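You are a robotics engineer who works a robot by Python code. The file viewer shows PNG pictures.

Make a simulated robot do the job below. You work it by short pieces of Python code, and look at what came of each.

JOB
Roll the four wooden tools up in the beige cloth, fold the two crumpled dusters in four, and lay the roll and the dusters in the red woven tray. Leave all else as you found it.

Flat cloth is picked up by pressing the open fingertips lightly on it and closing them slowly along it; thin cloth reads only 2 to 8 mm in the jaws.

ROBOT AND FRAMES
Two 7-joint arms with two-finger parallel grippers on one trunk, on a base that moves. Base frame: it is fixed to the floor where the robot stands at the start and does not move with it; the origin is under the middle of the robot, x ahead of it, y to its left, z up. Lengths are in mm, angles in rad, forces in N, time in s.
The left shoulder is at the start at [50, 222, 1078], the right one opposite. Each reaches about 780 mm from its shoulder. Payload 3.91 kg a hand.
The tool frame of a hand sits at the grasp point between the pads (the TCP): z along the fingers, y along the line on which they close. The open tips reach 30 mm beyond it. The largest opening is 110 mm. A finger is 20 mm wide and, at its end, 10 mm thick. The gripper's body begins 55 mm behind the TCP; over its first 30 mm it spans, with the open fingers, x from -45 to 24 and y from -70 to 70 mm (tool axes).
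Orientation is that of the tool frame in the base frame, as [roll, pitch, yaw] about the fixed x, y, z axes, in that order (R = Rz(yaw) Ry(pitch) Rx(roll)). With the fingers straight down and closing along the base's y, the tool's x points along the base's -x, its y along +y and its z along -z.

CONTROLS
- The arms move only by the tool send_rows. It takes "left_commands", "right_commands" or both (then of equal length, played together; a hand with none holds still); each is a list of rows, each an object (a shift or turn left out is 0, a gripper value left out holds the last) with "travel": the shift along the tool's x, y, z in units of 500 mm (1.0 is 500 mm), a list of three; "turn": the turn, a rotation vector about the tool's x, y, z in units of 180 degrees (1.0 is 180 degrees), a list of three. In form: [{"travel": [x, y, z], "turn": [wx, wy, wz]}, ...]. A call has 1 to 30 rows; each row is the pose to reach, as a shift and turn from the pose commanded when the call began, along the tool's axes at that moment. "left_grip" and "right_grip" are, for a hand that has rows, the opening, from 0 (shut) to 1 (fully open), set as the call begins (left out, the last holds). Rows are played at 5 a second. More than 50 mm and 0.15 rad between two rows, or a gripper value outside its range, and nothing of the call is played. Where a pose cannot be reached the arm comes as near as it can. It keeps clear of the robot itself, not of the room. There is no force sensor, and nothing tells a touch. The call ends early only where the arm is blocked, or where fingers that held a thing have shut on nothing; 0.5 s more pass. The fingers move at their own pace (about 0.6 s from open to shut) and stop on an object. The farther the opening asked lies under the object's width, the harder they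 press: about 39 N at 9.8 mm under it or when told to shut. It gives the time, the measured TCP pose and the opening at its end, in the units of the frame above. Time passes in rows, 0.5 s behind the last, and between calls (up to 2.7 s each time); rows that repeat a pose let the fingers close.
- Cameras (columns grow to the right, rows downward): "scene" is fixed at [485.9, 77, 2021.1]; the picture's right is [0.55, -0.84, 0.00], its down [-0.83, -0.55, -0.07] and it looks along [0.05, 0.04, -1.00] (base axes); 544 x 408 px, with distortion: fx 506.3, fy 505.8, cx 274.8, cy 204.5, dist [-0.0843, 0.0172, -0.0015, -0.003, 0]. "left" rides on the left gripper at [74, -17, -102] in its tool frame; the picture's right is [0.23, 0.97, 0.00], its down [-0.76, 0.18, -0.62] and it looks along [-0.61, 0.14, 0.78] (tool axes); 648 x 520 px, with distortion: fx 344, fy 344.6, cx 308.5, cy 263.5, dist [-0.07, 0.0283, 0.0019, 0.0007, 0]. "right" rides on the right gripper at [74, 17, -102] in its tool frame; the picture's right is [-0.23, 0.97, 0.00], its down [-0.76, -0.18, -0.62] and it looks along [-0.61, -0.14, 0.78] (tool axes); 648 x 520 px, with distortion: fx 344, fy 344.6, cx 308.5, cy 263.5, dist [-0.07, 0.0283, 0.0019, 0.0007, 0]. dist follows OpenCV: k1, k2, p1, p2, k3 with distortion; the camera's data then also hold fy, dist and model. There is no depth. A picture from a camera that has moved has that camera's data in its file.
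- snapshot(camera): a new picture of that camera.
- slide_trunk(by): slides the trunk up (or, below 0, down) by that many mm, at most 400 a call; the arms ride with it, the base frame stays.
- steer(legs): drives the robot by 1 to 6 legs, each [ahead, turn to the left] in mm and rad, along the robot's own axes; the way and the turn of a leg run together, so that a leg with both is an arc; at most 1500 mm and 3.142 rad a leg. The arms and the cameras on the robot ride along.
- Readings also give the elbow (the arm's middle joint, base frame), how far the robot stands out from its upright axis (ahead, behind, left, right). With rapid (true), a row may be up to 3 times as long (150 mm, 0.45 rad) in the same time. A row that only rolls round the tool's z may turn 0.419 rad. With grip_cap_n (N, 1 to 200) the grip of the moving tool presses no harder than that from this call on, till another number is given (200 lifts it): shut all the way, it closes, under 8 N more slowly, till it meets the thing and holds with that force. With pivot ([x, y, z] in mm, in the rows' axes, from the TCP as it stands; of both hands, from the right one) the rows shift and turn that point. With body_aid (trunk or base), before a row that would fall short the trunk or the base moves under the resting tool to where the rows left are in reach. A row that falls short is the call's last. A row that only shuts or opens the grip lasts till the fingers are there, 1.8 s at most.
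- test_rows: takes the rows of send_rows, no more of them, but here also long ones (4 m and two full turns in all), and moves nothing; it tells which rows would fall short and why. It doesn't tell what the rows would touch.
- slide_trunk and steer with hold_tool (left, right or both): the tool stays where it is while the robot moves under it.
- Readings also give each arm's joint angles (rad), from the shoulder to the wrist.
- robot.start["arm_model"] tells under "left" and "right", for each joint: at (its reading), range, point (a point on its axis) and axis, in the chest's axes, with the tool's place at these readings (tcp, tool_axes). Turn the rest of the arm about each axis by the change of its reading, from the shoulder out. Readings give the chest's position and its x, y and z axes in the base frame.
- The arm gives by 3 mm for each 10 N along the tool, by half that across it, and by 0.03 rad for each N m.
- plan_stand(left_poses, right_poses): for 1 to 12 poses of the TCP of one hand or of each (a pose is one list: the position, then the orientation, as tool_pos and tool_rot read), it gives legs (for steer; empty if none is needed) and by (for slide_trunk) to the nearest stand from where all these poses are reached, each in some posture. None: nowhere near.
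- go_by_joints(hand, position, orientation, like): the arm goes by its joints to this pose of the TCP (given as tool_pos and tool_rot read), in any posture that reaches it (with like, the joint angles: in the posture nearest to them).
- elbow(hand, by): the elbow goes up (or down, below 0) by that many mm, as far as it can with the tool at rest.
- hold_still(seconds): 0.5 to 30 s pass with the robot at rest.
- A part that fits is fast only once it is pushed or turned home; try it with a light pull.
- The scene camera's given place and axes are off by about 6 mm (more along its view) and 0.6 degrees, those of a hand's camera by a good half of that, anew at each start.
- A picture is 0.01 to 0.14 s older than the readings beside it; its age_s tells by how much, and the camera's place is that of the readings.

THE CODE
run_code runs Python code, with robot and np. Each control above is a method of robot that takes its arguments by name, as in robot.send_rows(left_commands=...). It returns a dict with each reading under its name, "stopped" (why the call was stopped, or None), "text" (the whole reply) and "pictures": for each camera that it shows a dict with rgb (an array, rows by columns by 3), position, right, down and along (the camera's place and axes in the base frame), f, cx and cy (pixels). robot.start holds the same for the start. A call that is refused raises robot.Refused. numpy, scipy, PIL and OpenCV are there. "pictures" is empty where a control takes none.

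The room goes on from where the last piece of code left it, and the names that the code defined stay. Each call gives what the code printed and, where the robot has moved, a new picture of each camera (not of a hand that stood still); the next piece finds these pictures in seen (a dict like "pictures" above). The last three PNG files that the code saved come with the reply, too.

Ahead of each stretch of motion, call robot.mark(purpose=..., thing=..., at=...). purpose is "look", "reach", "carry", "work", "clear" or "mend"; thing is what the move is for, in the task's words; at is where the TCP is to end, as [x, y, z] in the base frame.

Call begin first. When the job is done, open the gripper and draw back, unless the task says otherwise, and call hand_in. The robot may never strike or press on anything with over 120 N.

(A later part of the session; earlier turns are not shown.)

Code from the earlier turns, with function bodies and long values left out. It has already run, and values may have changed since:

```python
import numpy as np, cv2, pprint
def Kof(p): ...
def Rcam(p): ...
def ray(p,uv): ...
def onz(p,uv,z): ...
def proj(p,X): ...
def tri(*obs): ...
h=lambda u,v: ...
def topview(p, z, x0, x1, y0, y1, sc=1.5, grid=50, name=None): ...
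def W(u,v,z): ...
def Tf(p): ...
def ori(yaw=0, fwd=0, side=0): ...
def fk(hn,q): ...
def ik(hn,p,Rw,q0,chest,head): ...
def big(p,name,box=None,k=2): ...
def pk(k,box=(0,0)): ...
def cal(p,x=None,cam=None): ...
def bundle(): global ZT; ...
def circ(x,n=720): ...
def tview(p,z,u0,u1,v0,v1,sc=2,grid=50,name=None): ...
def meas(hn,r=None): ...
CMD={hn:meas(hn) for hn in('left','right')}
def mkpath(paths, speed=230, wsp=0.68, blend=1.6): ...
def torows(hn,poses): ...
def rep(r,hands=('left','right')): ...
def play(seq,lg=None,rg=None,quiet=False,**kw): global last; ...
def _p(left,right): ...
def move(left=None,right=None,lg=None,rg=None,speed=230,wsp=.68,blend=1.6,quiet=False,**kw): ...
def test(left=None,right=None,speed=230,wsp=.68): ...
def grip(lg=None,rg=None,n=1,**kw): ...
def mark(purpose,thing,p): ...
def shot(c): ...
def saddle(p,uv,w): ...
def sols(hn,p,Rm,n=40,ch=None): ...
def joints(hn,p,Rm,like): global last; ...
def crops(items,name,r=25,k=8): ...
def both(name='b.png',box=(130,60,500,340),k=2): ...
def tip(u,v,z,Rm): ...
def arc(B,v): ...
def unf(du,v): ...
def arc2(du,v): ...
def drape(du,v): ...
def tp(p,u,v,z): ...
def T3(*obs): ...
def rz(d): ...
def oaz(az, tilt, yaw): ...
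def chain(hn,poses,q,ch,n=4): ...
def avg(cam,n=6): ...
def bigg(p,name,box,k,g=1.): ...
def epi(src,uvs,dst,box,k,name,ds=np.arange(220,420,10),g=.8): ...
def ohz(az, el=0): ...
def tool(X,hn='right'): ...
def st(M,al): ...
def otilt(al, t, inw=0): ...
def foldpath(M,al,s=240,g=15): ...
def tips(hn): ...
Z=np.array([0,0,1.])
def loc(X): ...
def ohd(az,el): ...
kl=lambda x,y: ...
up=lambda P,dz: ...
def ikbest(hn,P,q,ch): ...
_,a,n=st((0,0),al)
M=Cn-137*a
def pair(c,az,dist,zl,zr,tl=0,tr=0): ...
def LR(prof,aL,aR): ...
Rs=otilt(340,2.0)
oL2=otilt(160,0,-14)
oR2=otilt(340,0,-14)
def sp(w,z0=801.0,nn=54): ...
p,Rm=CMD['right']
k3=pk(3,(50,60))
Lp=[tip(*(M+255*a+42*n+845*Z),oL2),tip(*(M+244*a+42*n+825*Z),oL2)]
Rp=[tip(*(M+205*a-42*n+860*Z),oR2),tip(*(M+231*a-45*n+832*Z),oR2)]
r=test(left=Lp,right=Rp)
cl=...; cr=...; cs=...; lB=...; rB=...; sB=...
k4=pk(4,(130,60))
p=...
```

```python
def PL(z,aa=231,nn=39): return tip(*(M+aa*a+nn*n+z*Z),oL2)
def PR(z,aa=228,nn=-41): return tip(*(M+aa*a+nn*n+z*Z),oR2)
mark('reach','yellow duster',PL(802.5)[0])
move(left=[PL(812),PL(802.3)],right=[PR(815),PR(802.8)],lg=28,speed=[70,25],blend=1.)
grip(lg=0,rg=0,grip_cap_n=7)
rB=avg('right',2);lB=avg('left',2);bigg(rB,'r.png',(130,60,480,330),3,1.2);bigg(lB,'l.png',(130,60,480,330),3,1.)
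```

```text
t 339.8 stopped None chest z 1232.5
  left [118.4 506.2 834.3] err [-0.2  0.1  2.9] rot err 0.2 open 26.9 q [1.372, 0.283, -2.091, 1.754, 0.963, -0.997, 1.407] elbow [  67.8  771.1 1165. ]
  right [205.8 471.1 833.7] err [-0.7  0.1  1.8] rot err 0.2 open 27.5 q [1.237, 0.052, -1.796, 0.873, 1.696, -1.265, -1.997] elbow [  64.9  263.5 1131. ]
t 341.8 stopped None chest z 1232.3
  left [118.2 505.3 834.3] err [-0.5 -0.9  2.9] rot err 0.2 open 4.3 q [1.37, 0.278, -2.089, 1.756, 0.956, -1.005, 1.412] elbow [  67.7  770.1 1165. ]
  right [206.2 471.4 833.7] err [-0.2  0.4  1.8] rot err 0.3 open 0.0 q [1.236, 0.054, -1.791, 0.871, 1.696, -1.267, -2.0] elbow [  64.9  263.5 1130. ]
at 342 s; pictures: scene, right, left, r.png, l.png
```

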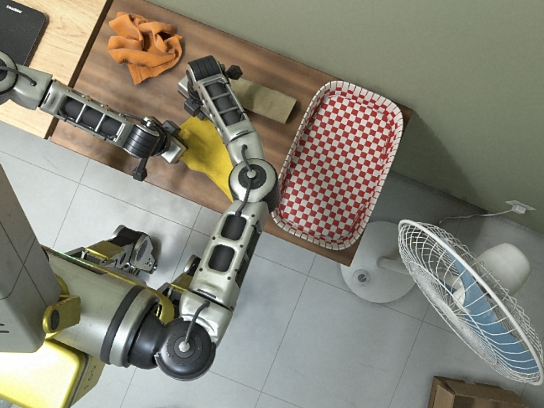

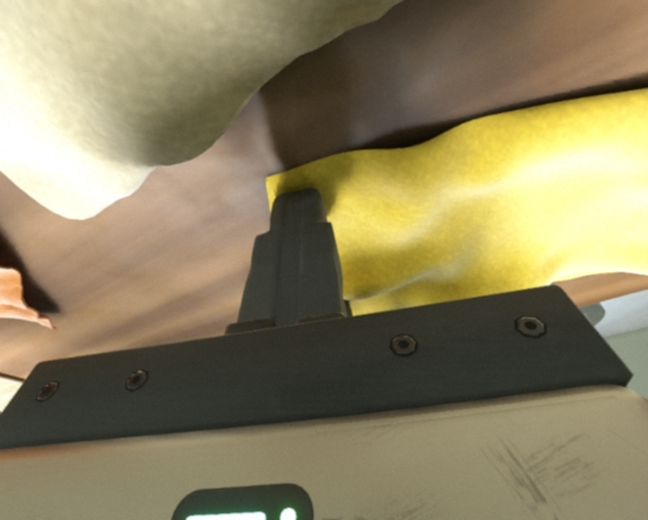

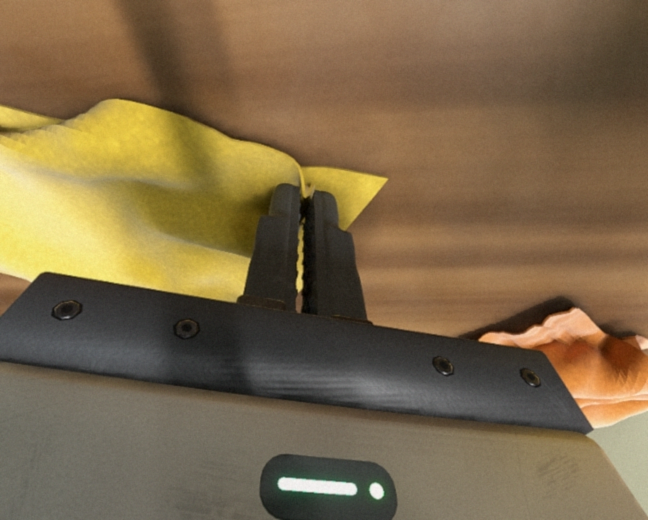

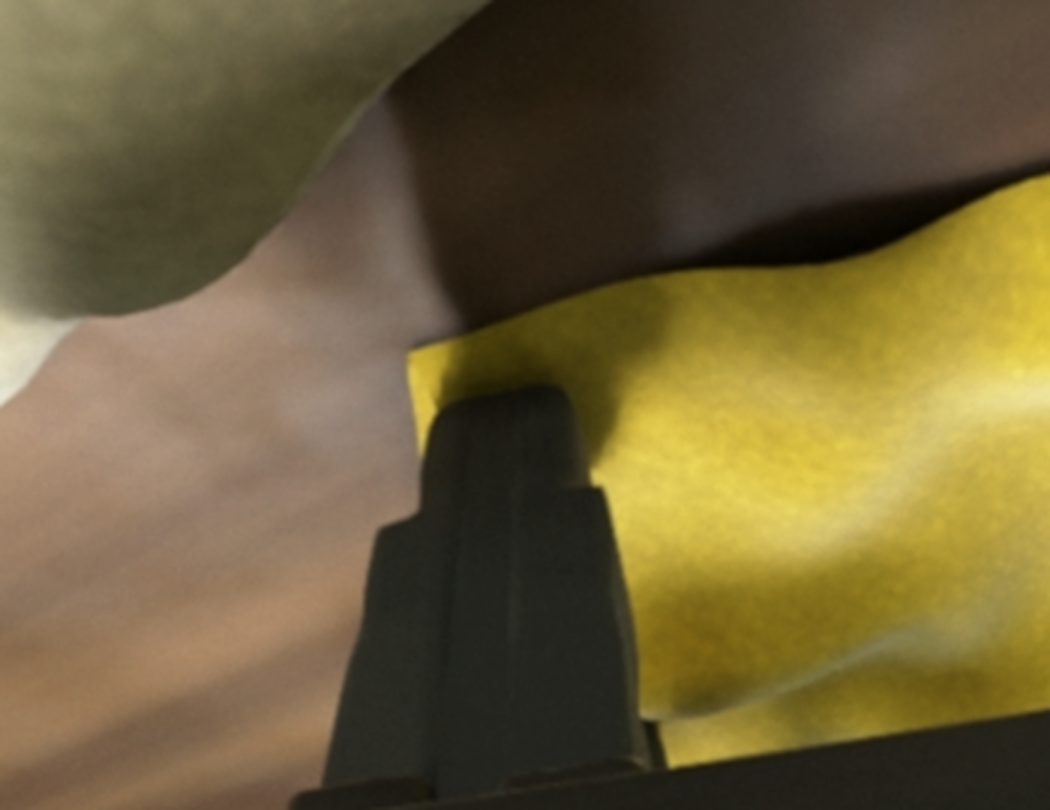

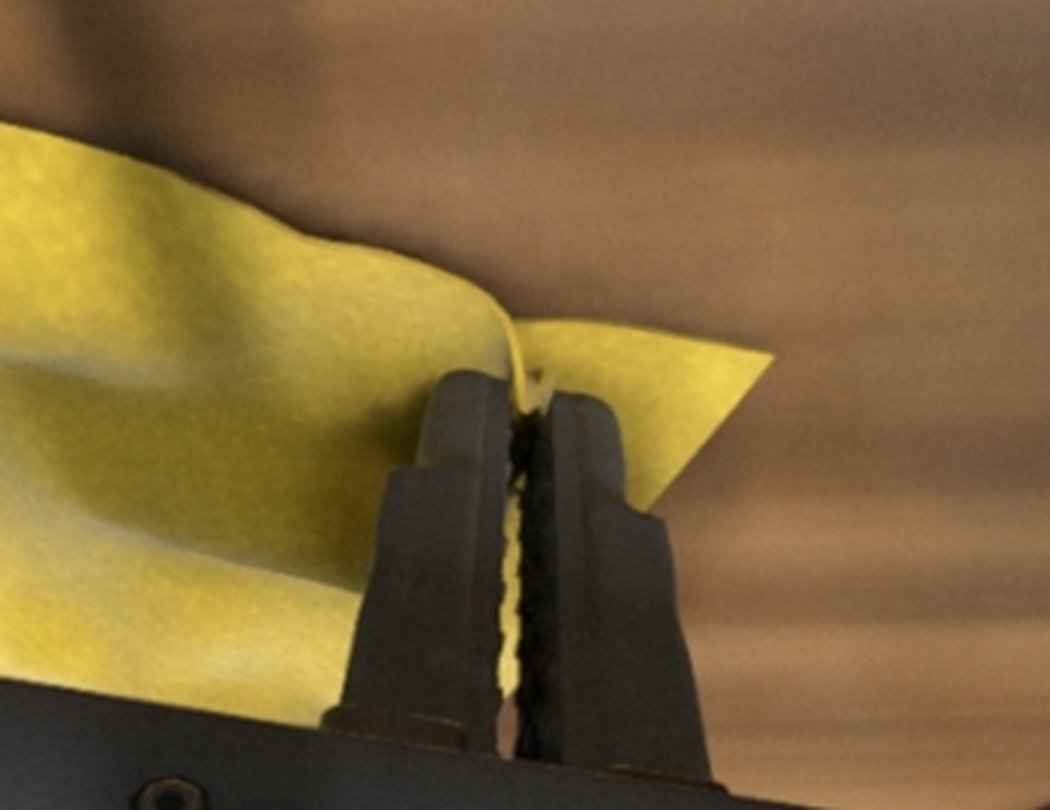

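```python
mark('mend','yellow duster',PL(820)[0])
move(left=[PL(808),PL(822)],right=[PR(808),PR(822,222,-34)],lg=40,rg=44,speed=[12,70],blend=1.,grip_cap_n=200)
rB=avg('right',3);lB=avg('left',3);cr,cl=cal(rB),cal(lB);bigg(rB,'r.png',(130,60,480,330),4,1.2);bigg(lB,'l.png',(130,60,480,330),4,1.)
```

```text
t 343.3 stopped None chest z 1232.2
  left [118.4 506.  851.3] err [-0.3 -0.1  0.2] rot err 0.2 open 40.3 q [1.403, 0.297, -2.068, 1.801, 0.983, -1.033, 1.408] elbow [  68.6  775.  1175. ]
  right [196.4 467.5 851.2] err [-1.4 -0.2  0.1] rot err 0.3 open 44.0 q [1.272, 0.12, -1.785, 1.019, 1.684, -1.276, -1.92] elbow [  68.2  243.5 1141. ]
at 343 s; pictures: scene, right, left, r.png, l.png
```

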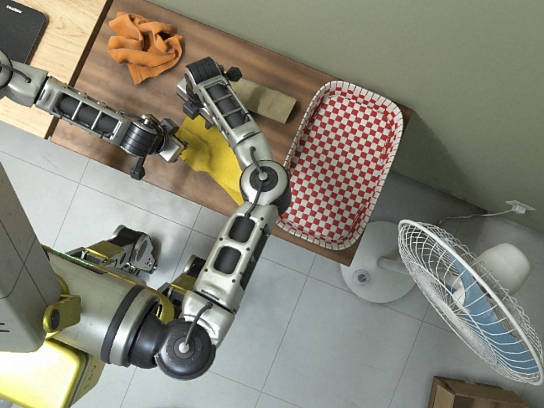

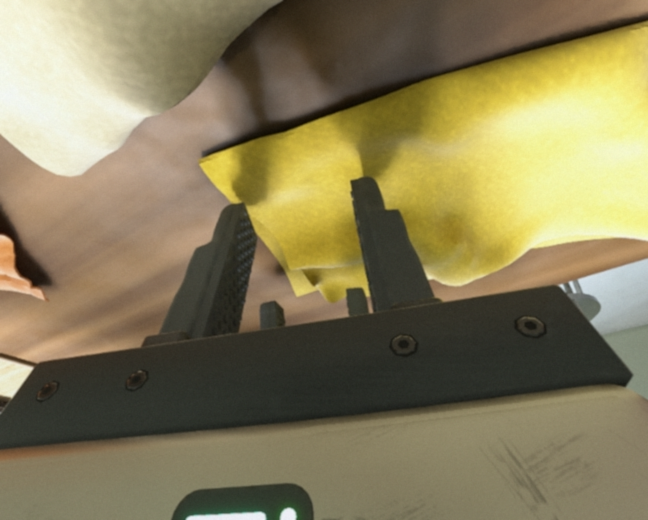

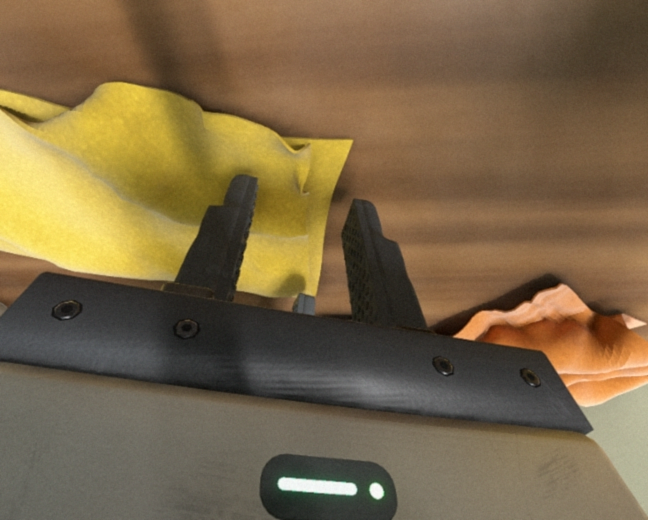

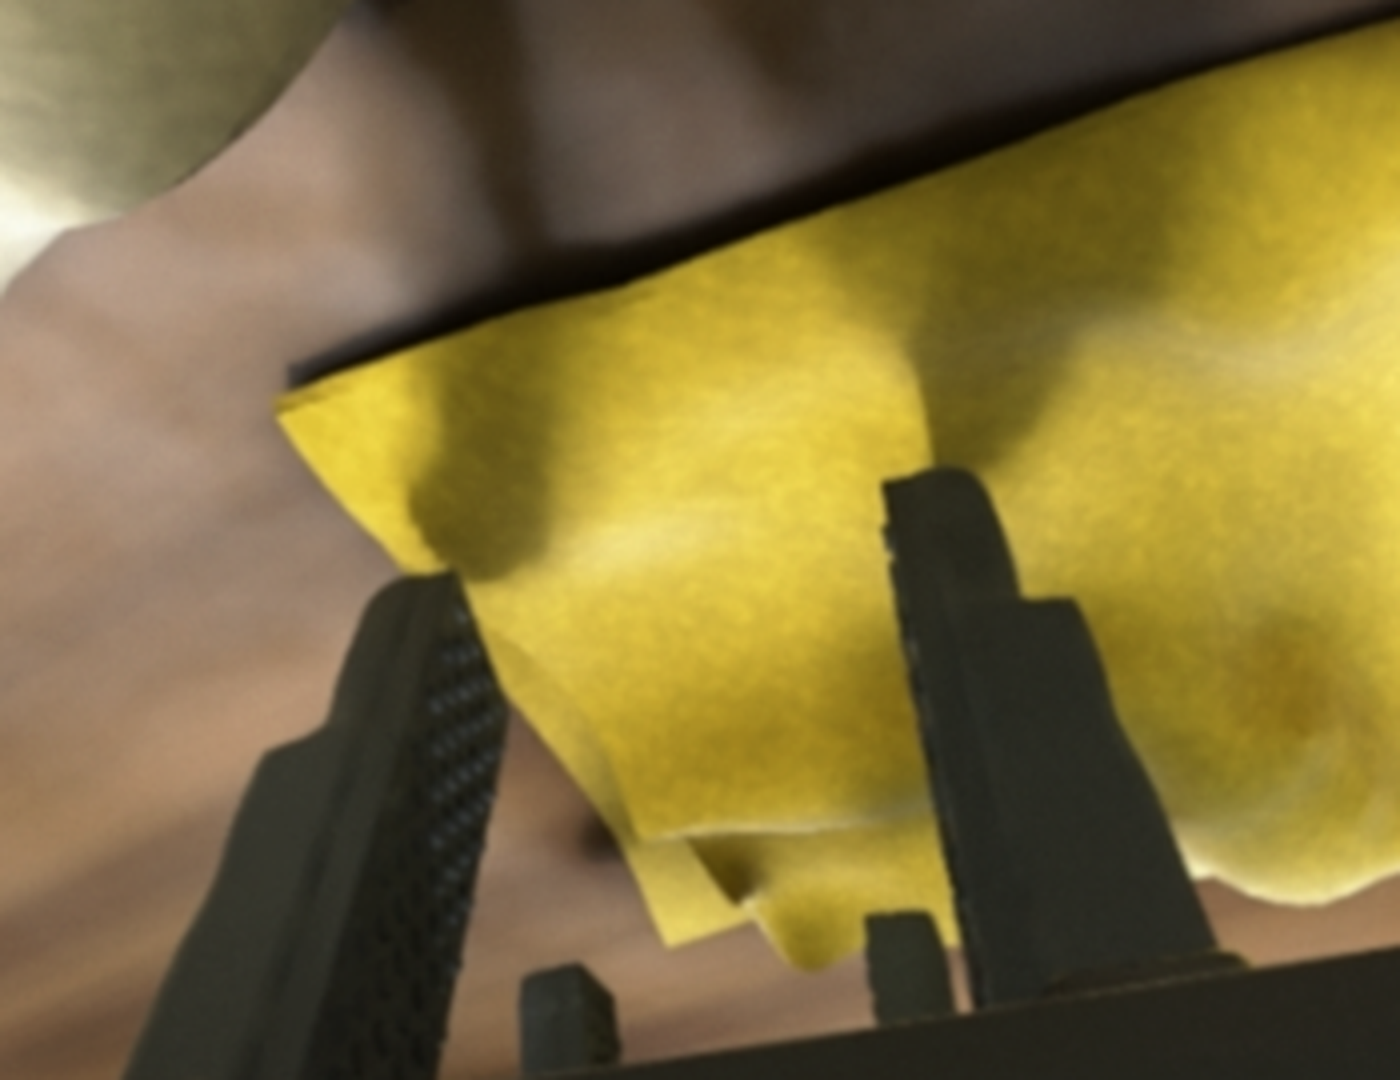

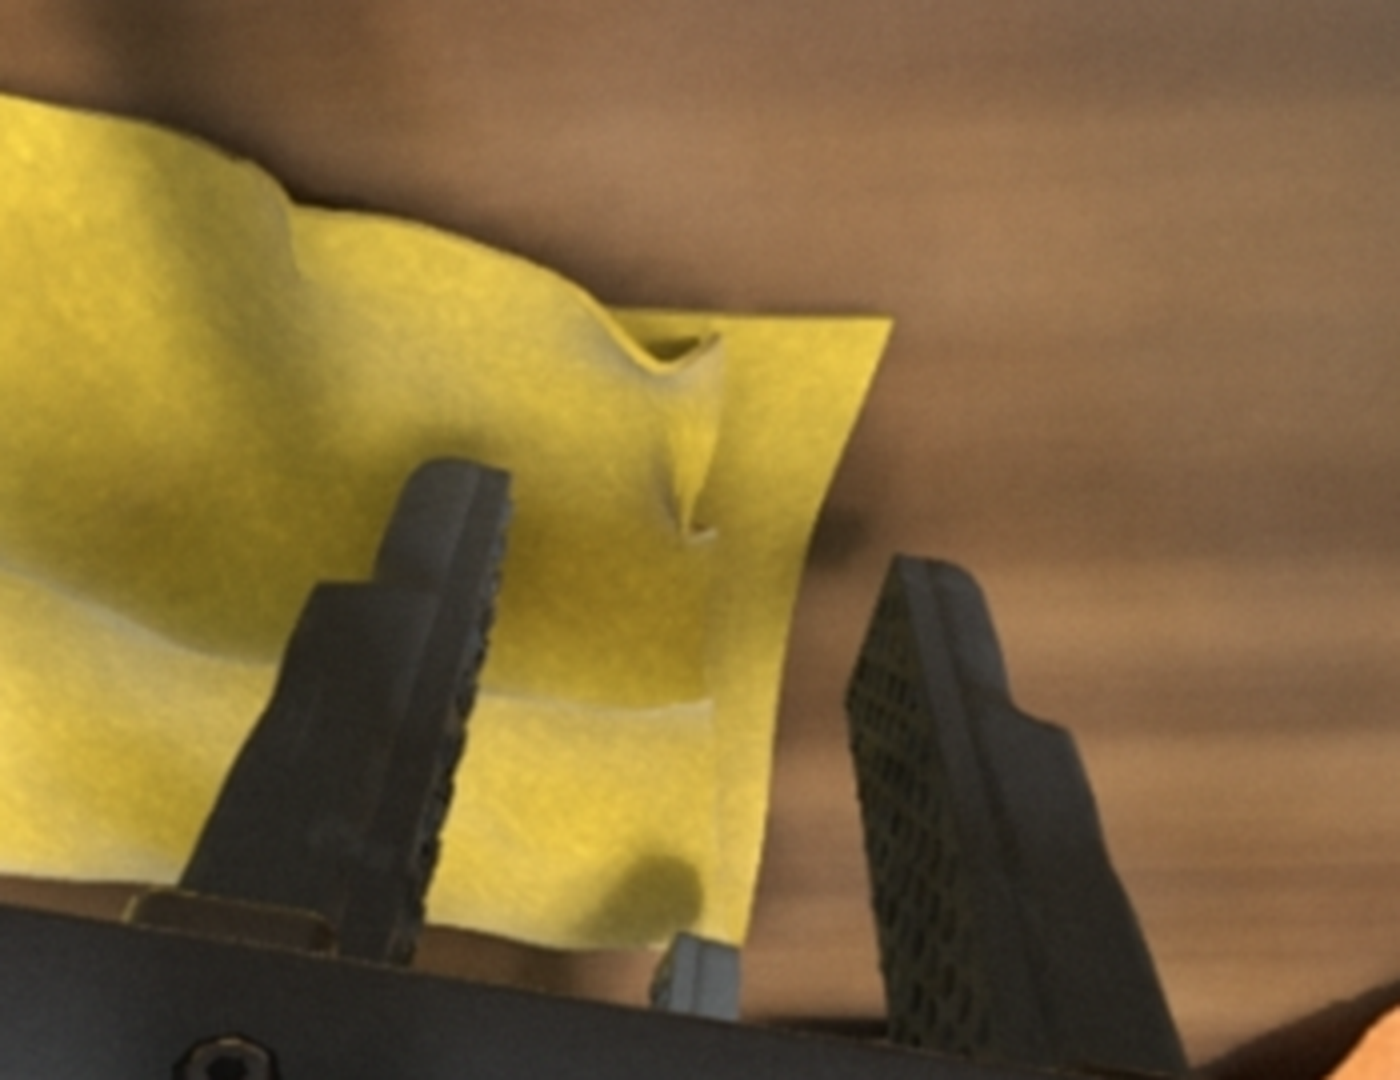

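```python
import inspect
print(tips('left'), tips('right'))
print(loc(tips('left')), loc(tips('right')))
cs=avg('scene',4); cl=avg('left',3); cr=avg('right',3)
from PIL import Image
Image.fromarray(cl['rgb'].astype(np.uint8)).resize((1296,1040),Image.LANCZOS).save('L.png')
Image.fromarray(cr['rgb'].astype(np.uint8)).resize((1296,1040),Image.LANCZOS).save('R.png')
Image.fromarray(cs['rgb'].astype(np.uint8)).resize((1632,1224),Image.LANCZOS).save('S.png')
```

```text
[125.5 503.7 822. ] [191.  470.2 822. ]
[231.  39. 822.] [222. -34. 822.]
at 343 s; pictures: L.png, R.png, S.png
```

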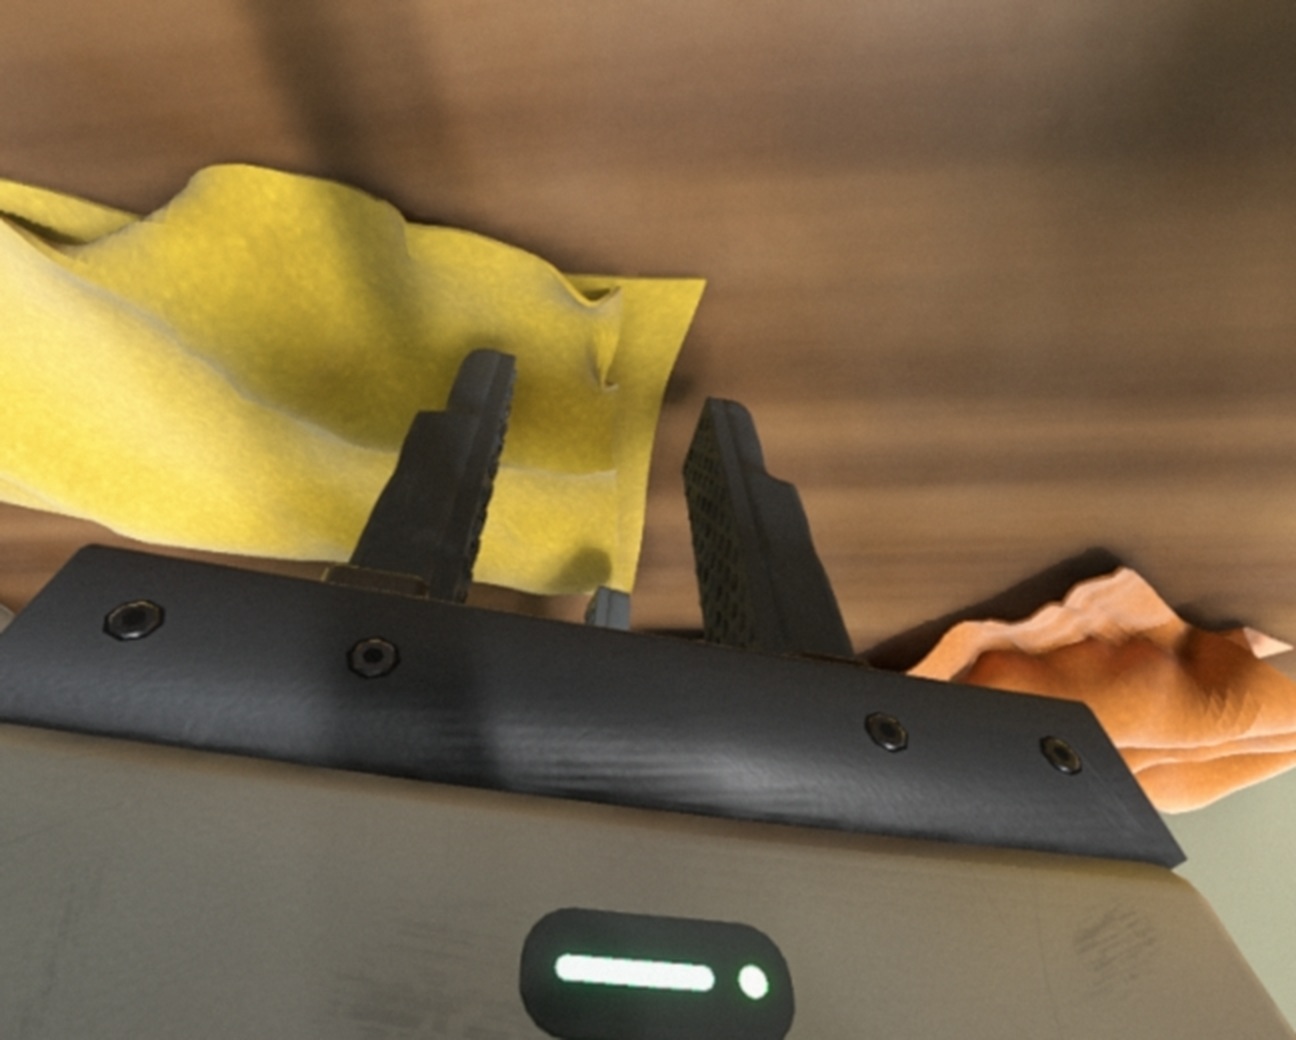

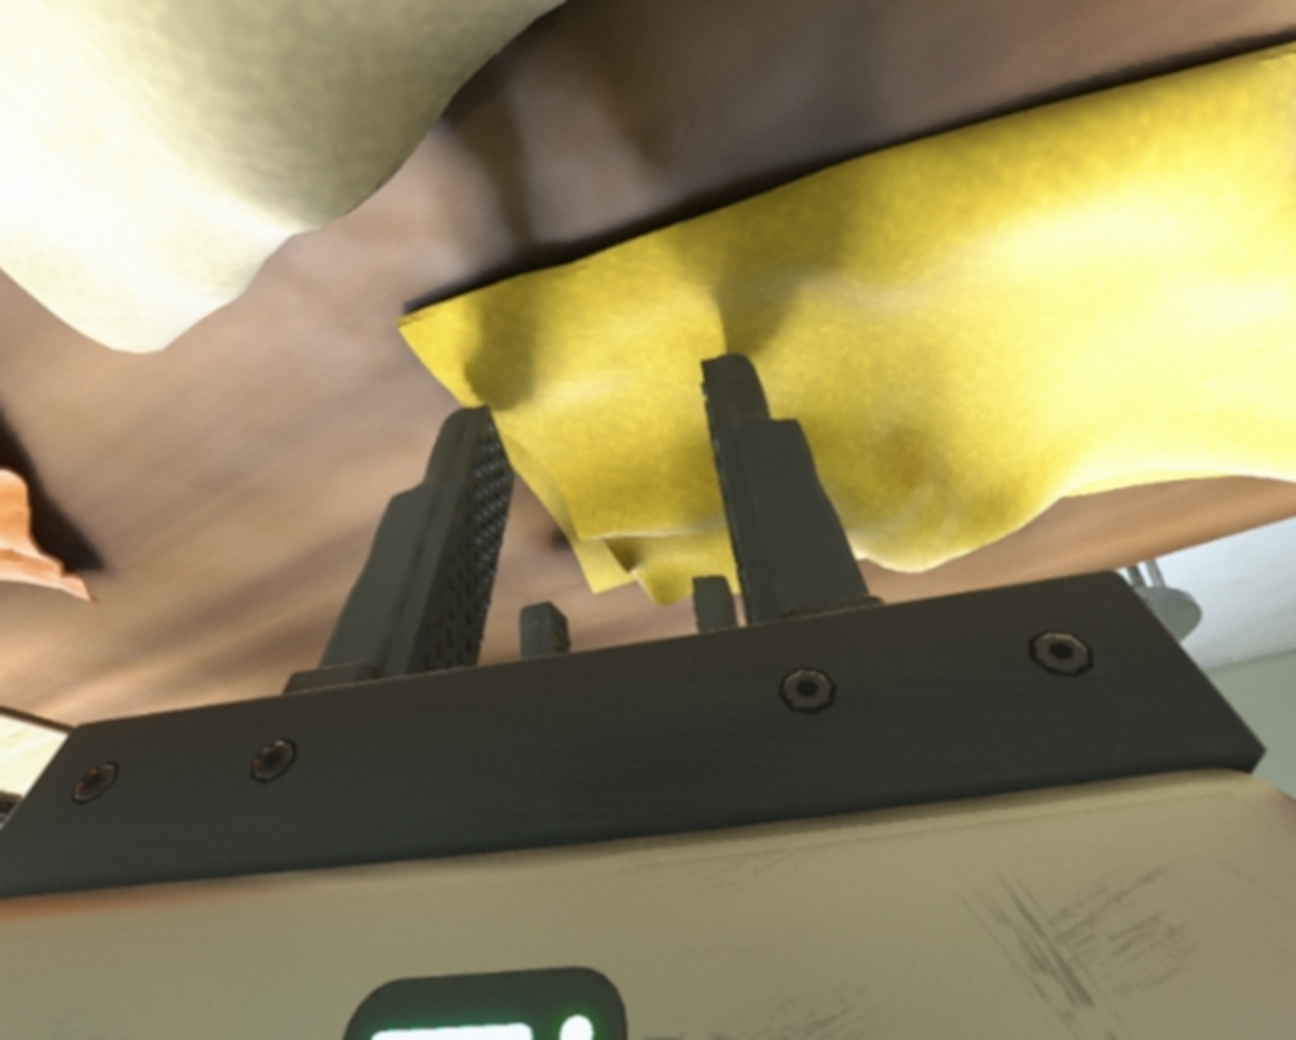

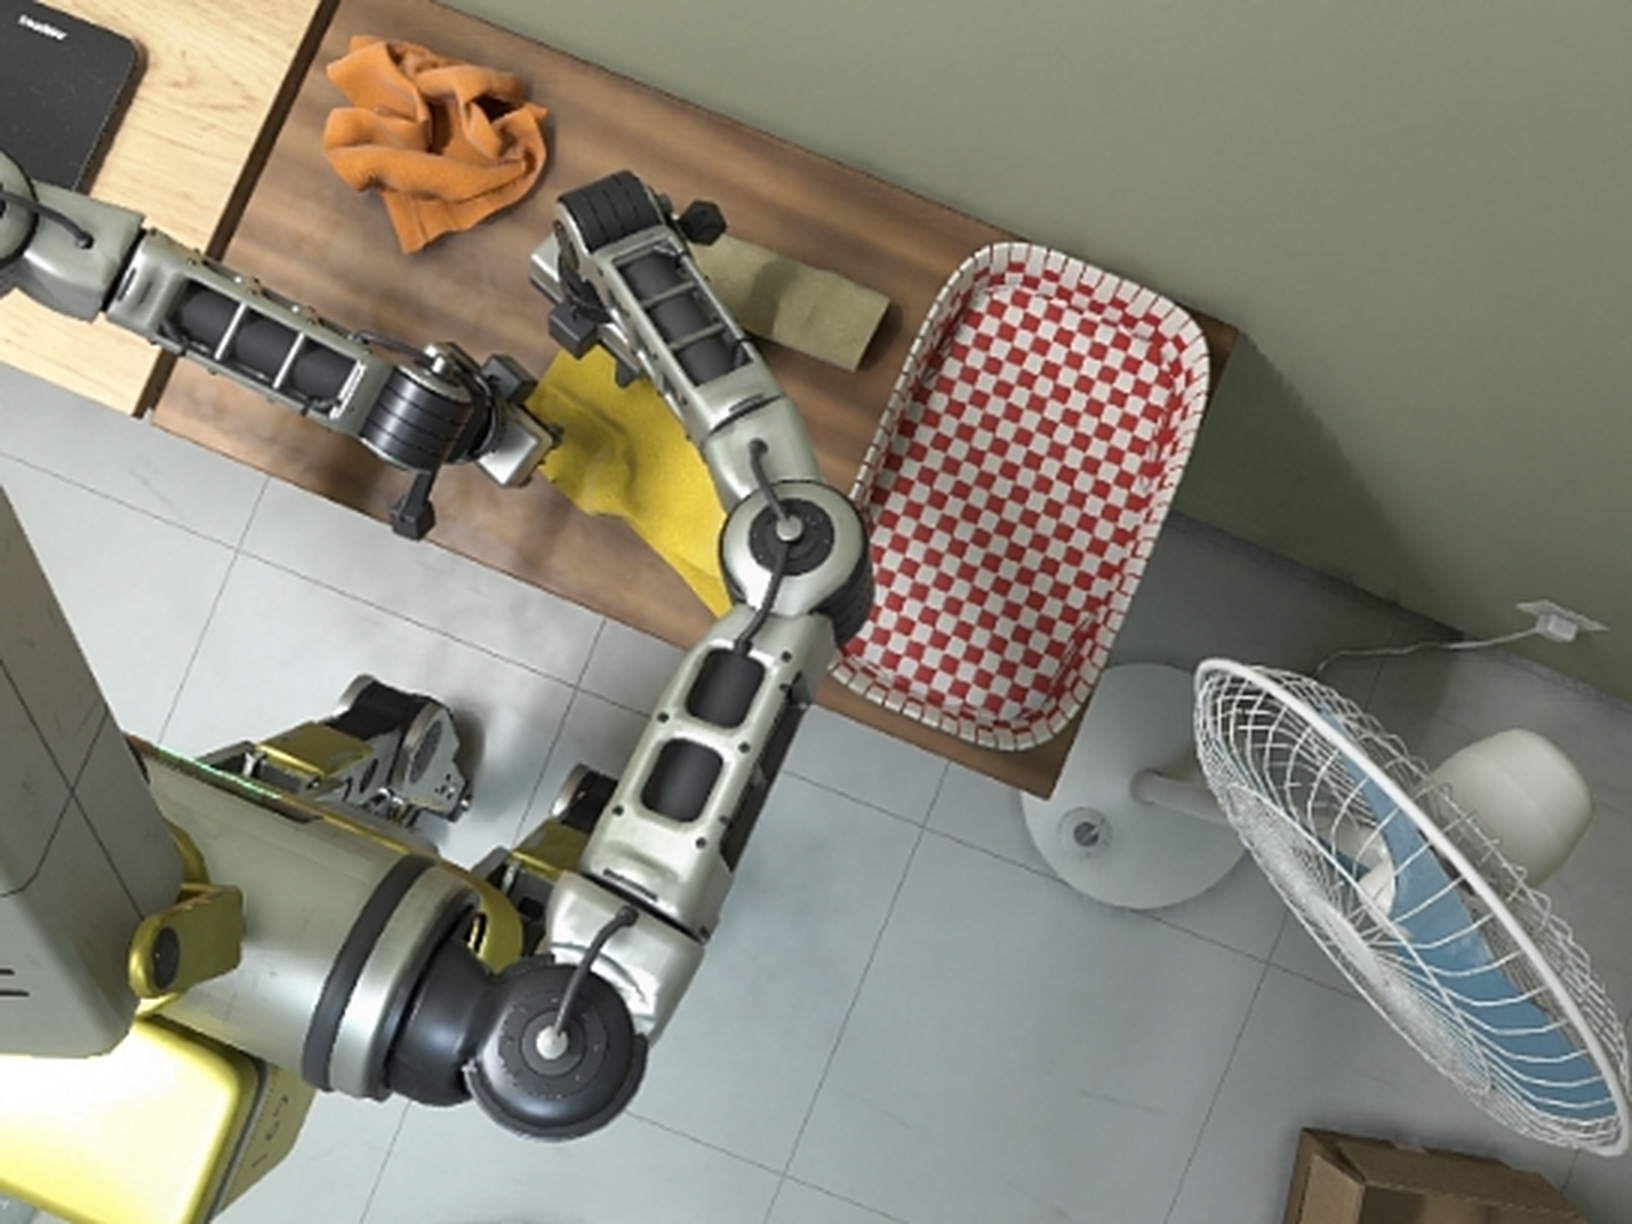

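```python
c1=cal(cl,cam='left'); c2=cal(cr,cam='right')
P2=pk(2)
for nm,q,z in (('bot corner',(706,280),802),('top corner',(621,287),806),('bot edge',(663,390),802),('bot edge2',(645,520),802),('loop',(633,592),806),('top edge',(617,390),804),('top edge2',(617,470),806),('bot free',(566,274),802)):
    print(nm,loc(Tf(onz(c1,P2(*q),z))))
for nm,q,z in (('loop',(399,322),806),('loop802',(399,322),802),('e',(497,425),803),('e2',(580,540),803),('bot corner',(594,592),802),('fold',(560,262),804),('fold2',(700,212),804),('fold3',(900,142),804)):
    print(nm,loc(Tf(onz(c2,P2(*q),z))))
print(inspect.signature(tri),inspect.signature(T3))
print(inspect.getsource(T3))
```

```text
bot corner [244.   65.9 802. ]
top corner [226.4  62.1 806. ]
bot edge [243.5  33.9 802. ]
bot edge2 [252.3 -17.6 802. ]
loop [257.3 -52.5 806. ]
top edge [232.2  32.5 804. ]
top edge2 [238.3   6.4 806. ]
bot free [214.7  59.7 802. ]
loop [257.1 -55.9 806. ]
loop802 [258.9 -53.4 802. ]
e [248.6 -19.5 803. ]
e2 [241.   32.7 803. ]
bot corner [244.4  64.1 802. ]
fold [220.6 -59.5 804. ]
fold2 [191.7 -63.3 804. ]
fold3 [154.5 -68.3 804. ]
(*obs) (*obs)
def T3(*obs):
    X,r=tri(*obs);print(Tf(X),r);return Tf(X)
at 343 s; pictures: none, as the robot has not moved
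```

```python
oL2=otilt(160,-1.2,-14)
mark('reach','yellow duster',PL(803.5,213,39)[0])
r=move(left=[PL(812,213,39),PL(803.3,213,39)],right=[PR(812,221,-34),PR(803.2,221,-34)],speed=70)
print(loc(tips('left')),loc(tips('right')))
cl=avg('left',2); cr=avg('right',2)
bigg(cl,'L.png',(130,60,450,330),4); bigg(cr,'R.png',(130,60,450,330),4)
```

```text
t 344.6 stopped None chest z 1232.6
  left [112.8 489.7 834. ] err [ 0.1 -0.1  1.6] rot err 0.3 open 40.3 q [1.36, 0.246, -2.08, 1.745, 0.953, -1.0, 1.438] elbow [  68.7  759.7 1162. ]
  right [196.7 466.2 833.7] err [-0.8 -0.6  1.4] rot err 0.4 open 44.0 q [1.236, 0.103, -1.789, 0.965, 1.672, -1.255, -1.953] elbow [  64.2  249.4 1130. ]
[213.   39.  803.3] [221.  -34.  803.2]
at 345 s; pictures: scene, right, left, L.png, R.png
```

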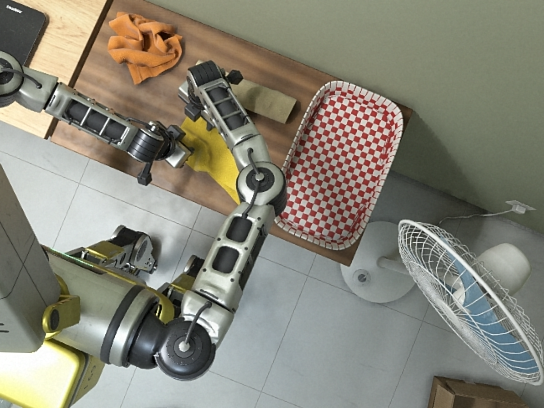

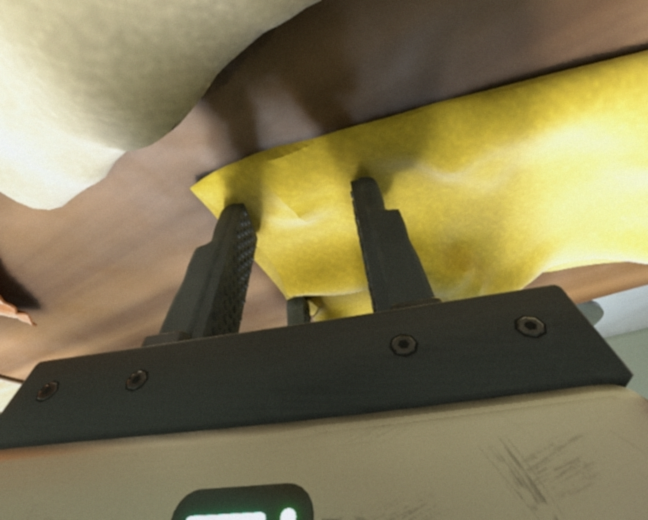

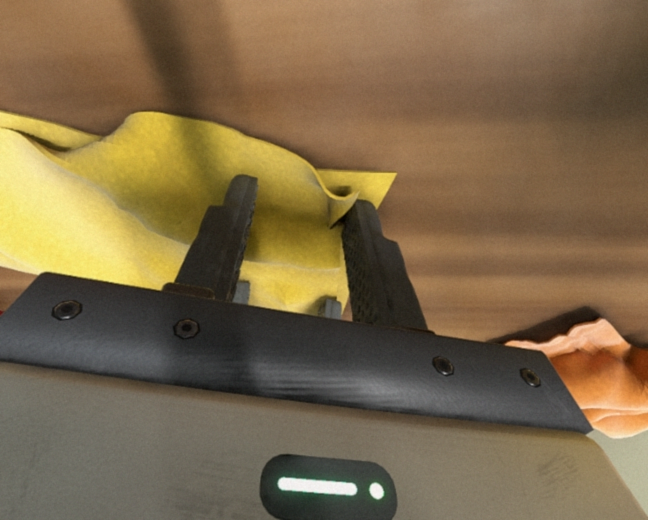

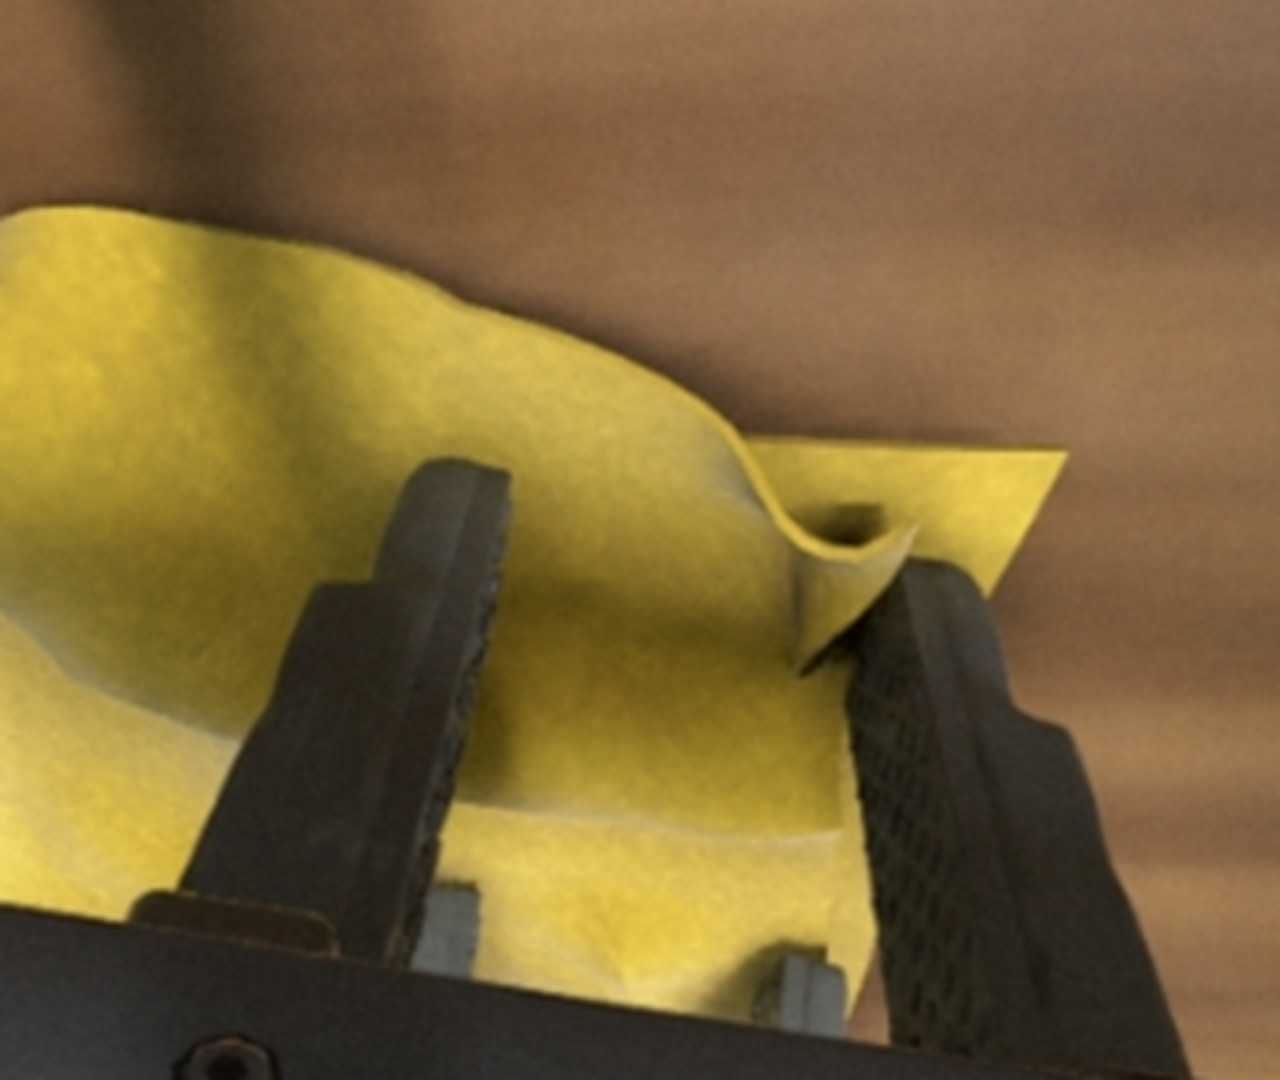

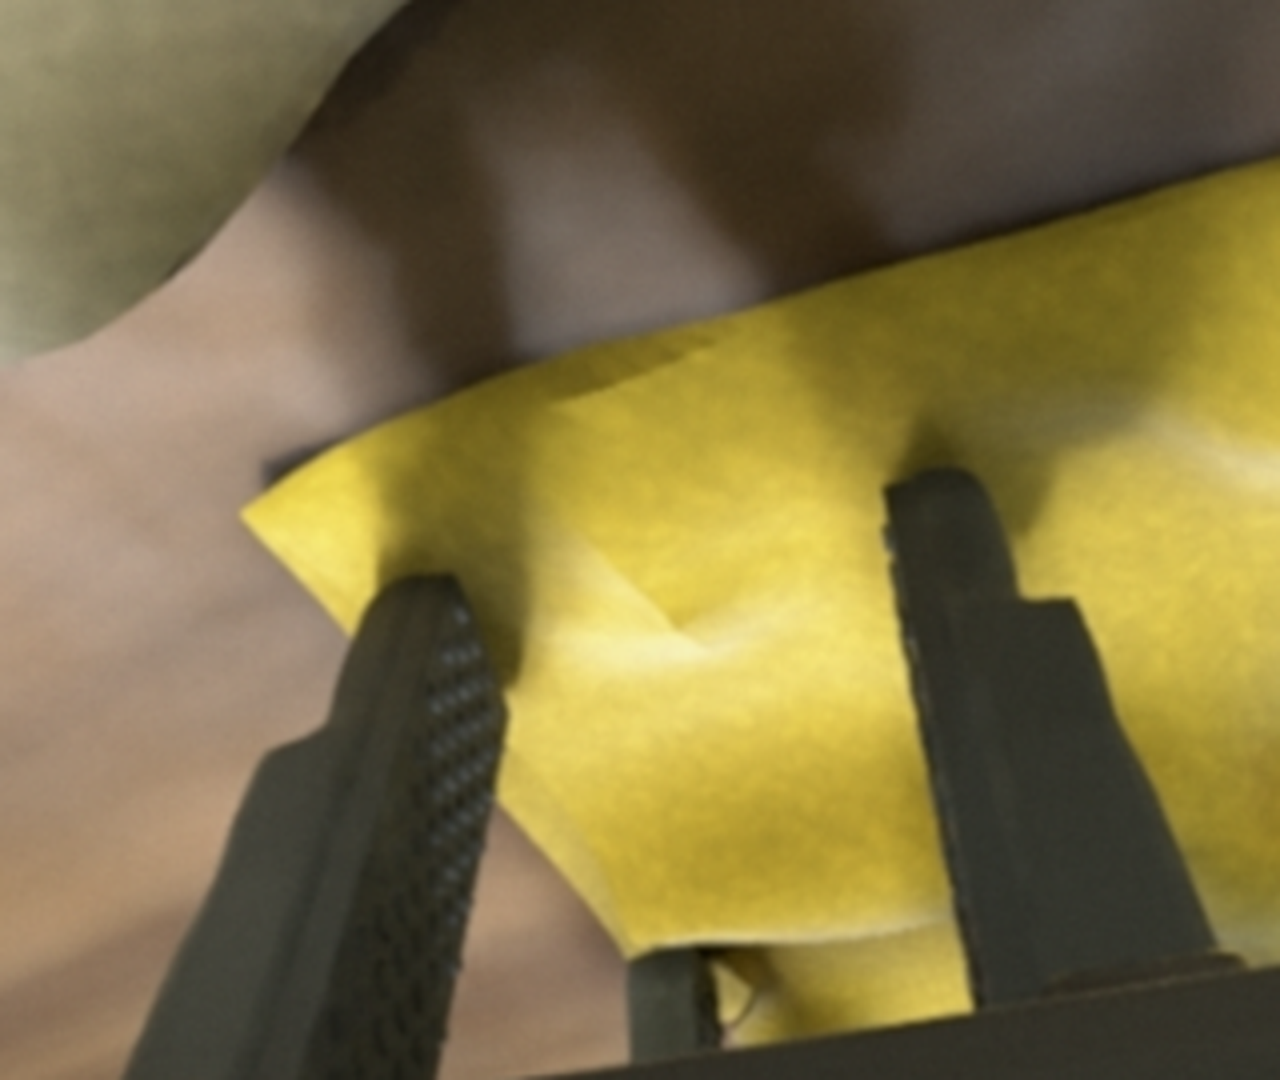

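```python
mark('work','yellow duster',CMD['left'][0])
r=grip(lg=0,rg=0,grip_cap_n=7,n=8)
cl=avg('left',2); cr=avg('right',2)
bigg(cl,'L.png',(130,60,450,330),4); bigg(cr,'R.png',(130,60,450,330),4)
```

```text
t 348.7 stopped None chest z 1232.5
  left [113.  489.4 834.2] err [ 0.2 -0.4  1.8] rot err 0.3 open 10.0 q [1.358, 0.241, -2.077, 1.74, 0.962, -1.007, 1.431] elbow [  69.5  758.5 1161. ]
  right [196.8 466.5 833.8] err [-0.7 -0.3  1.5] rot err 0.3 open 2.5 q [1.234, 0.098, -1.784, 0.956, 1.669, -1.262, -1.957] elbow [  64.4  250.3 1130. ]
at 349 s; pictures: scene, right, left, L.png, R.png
```

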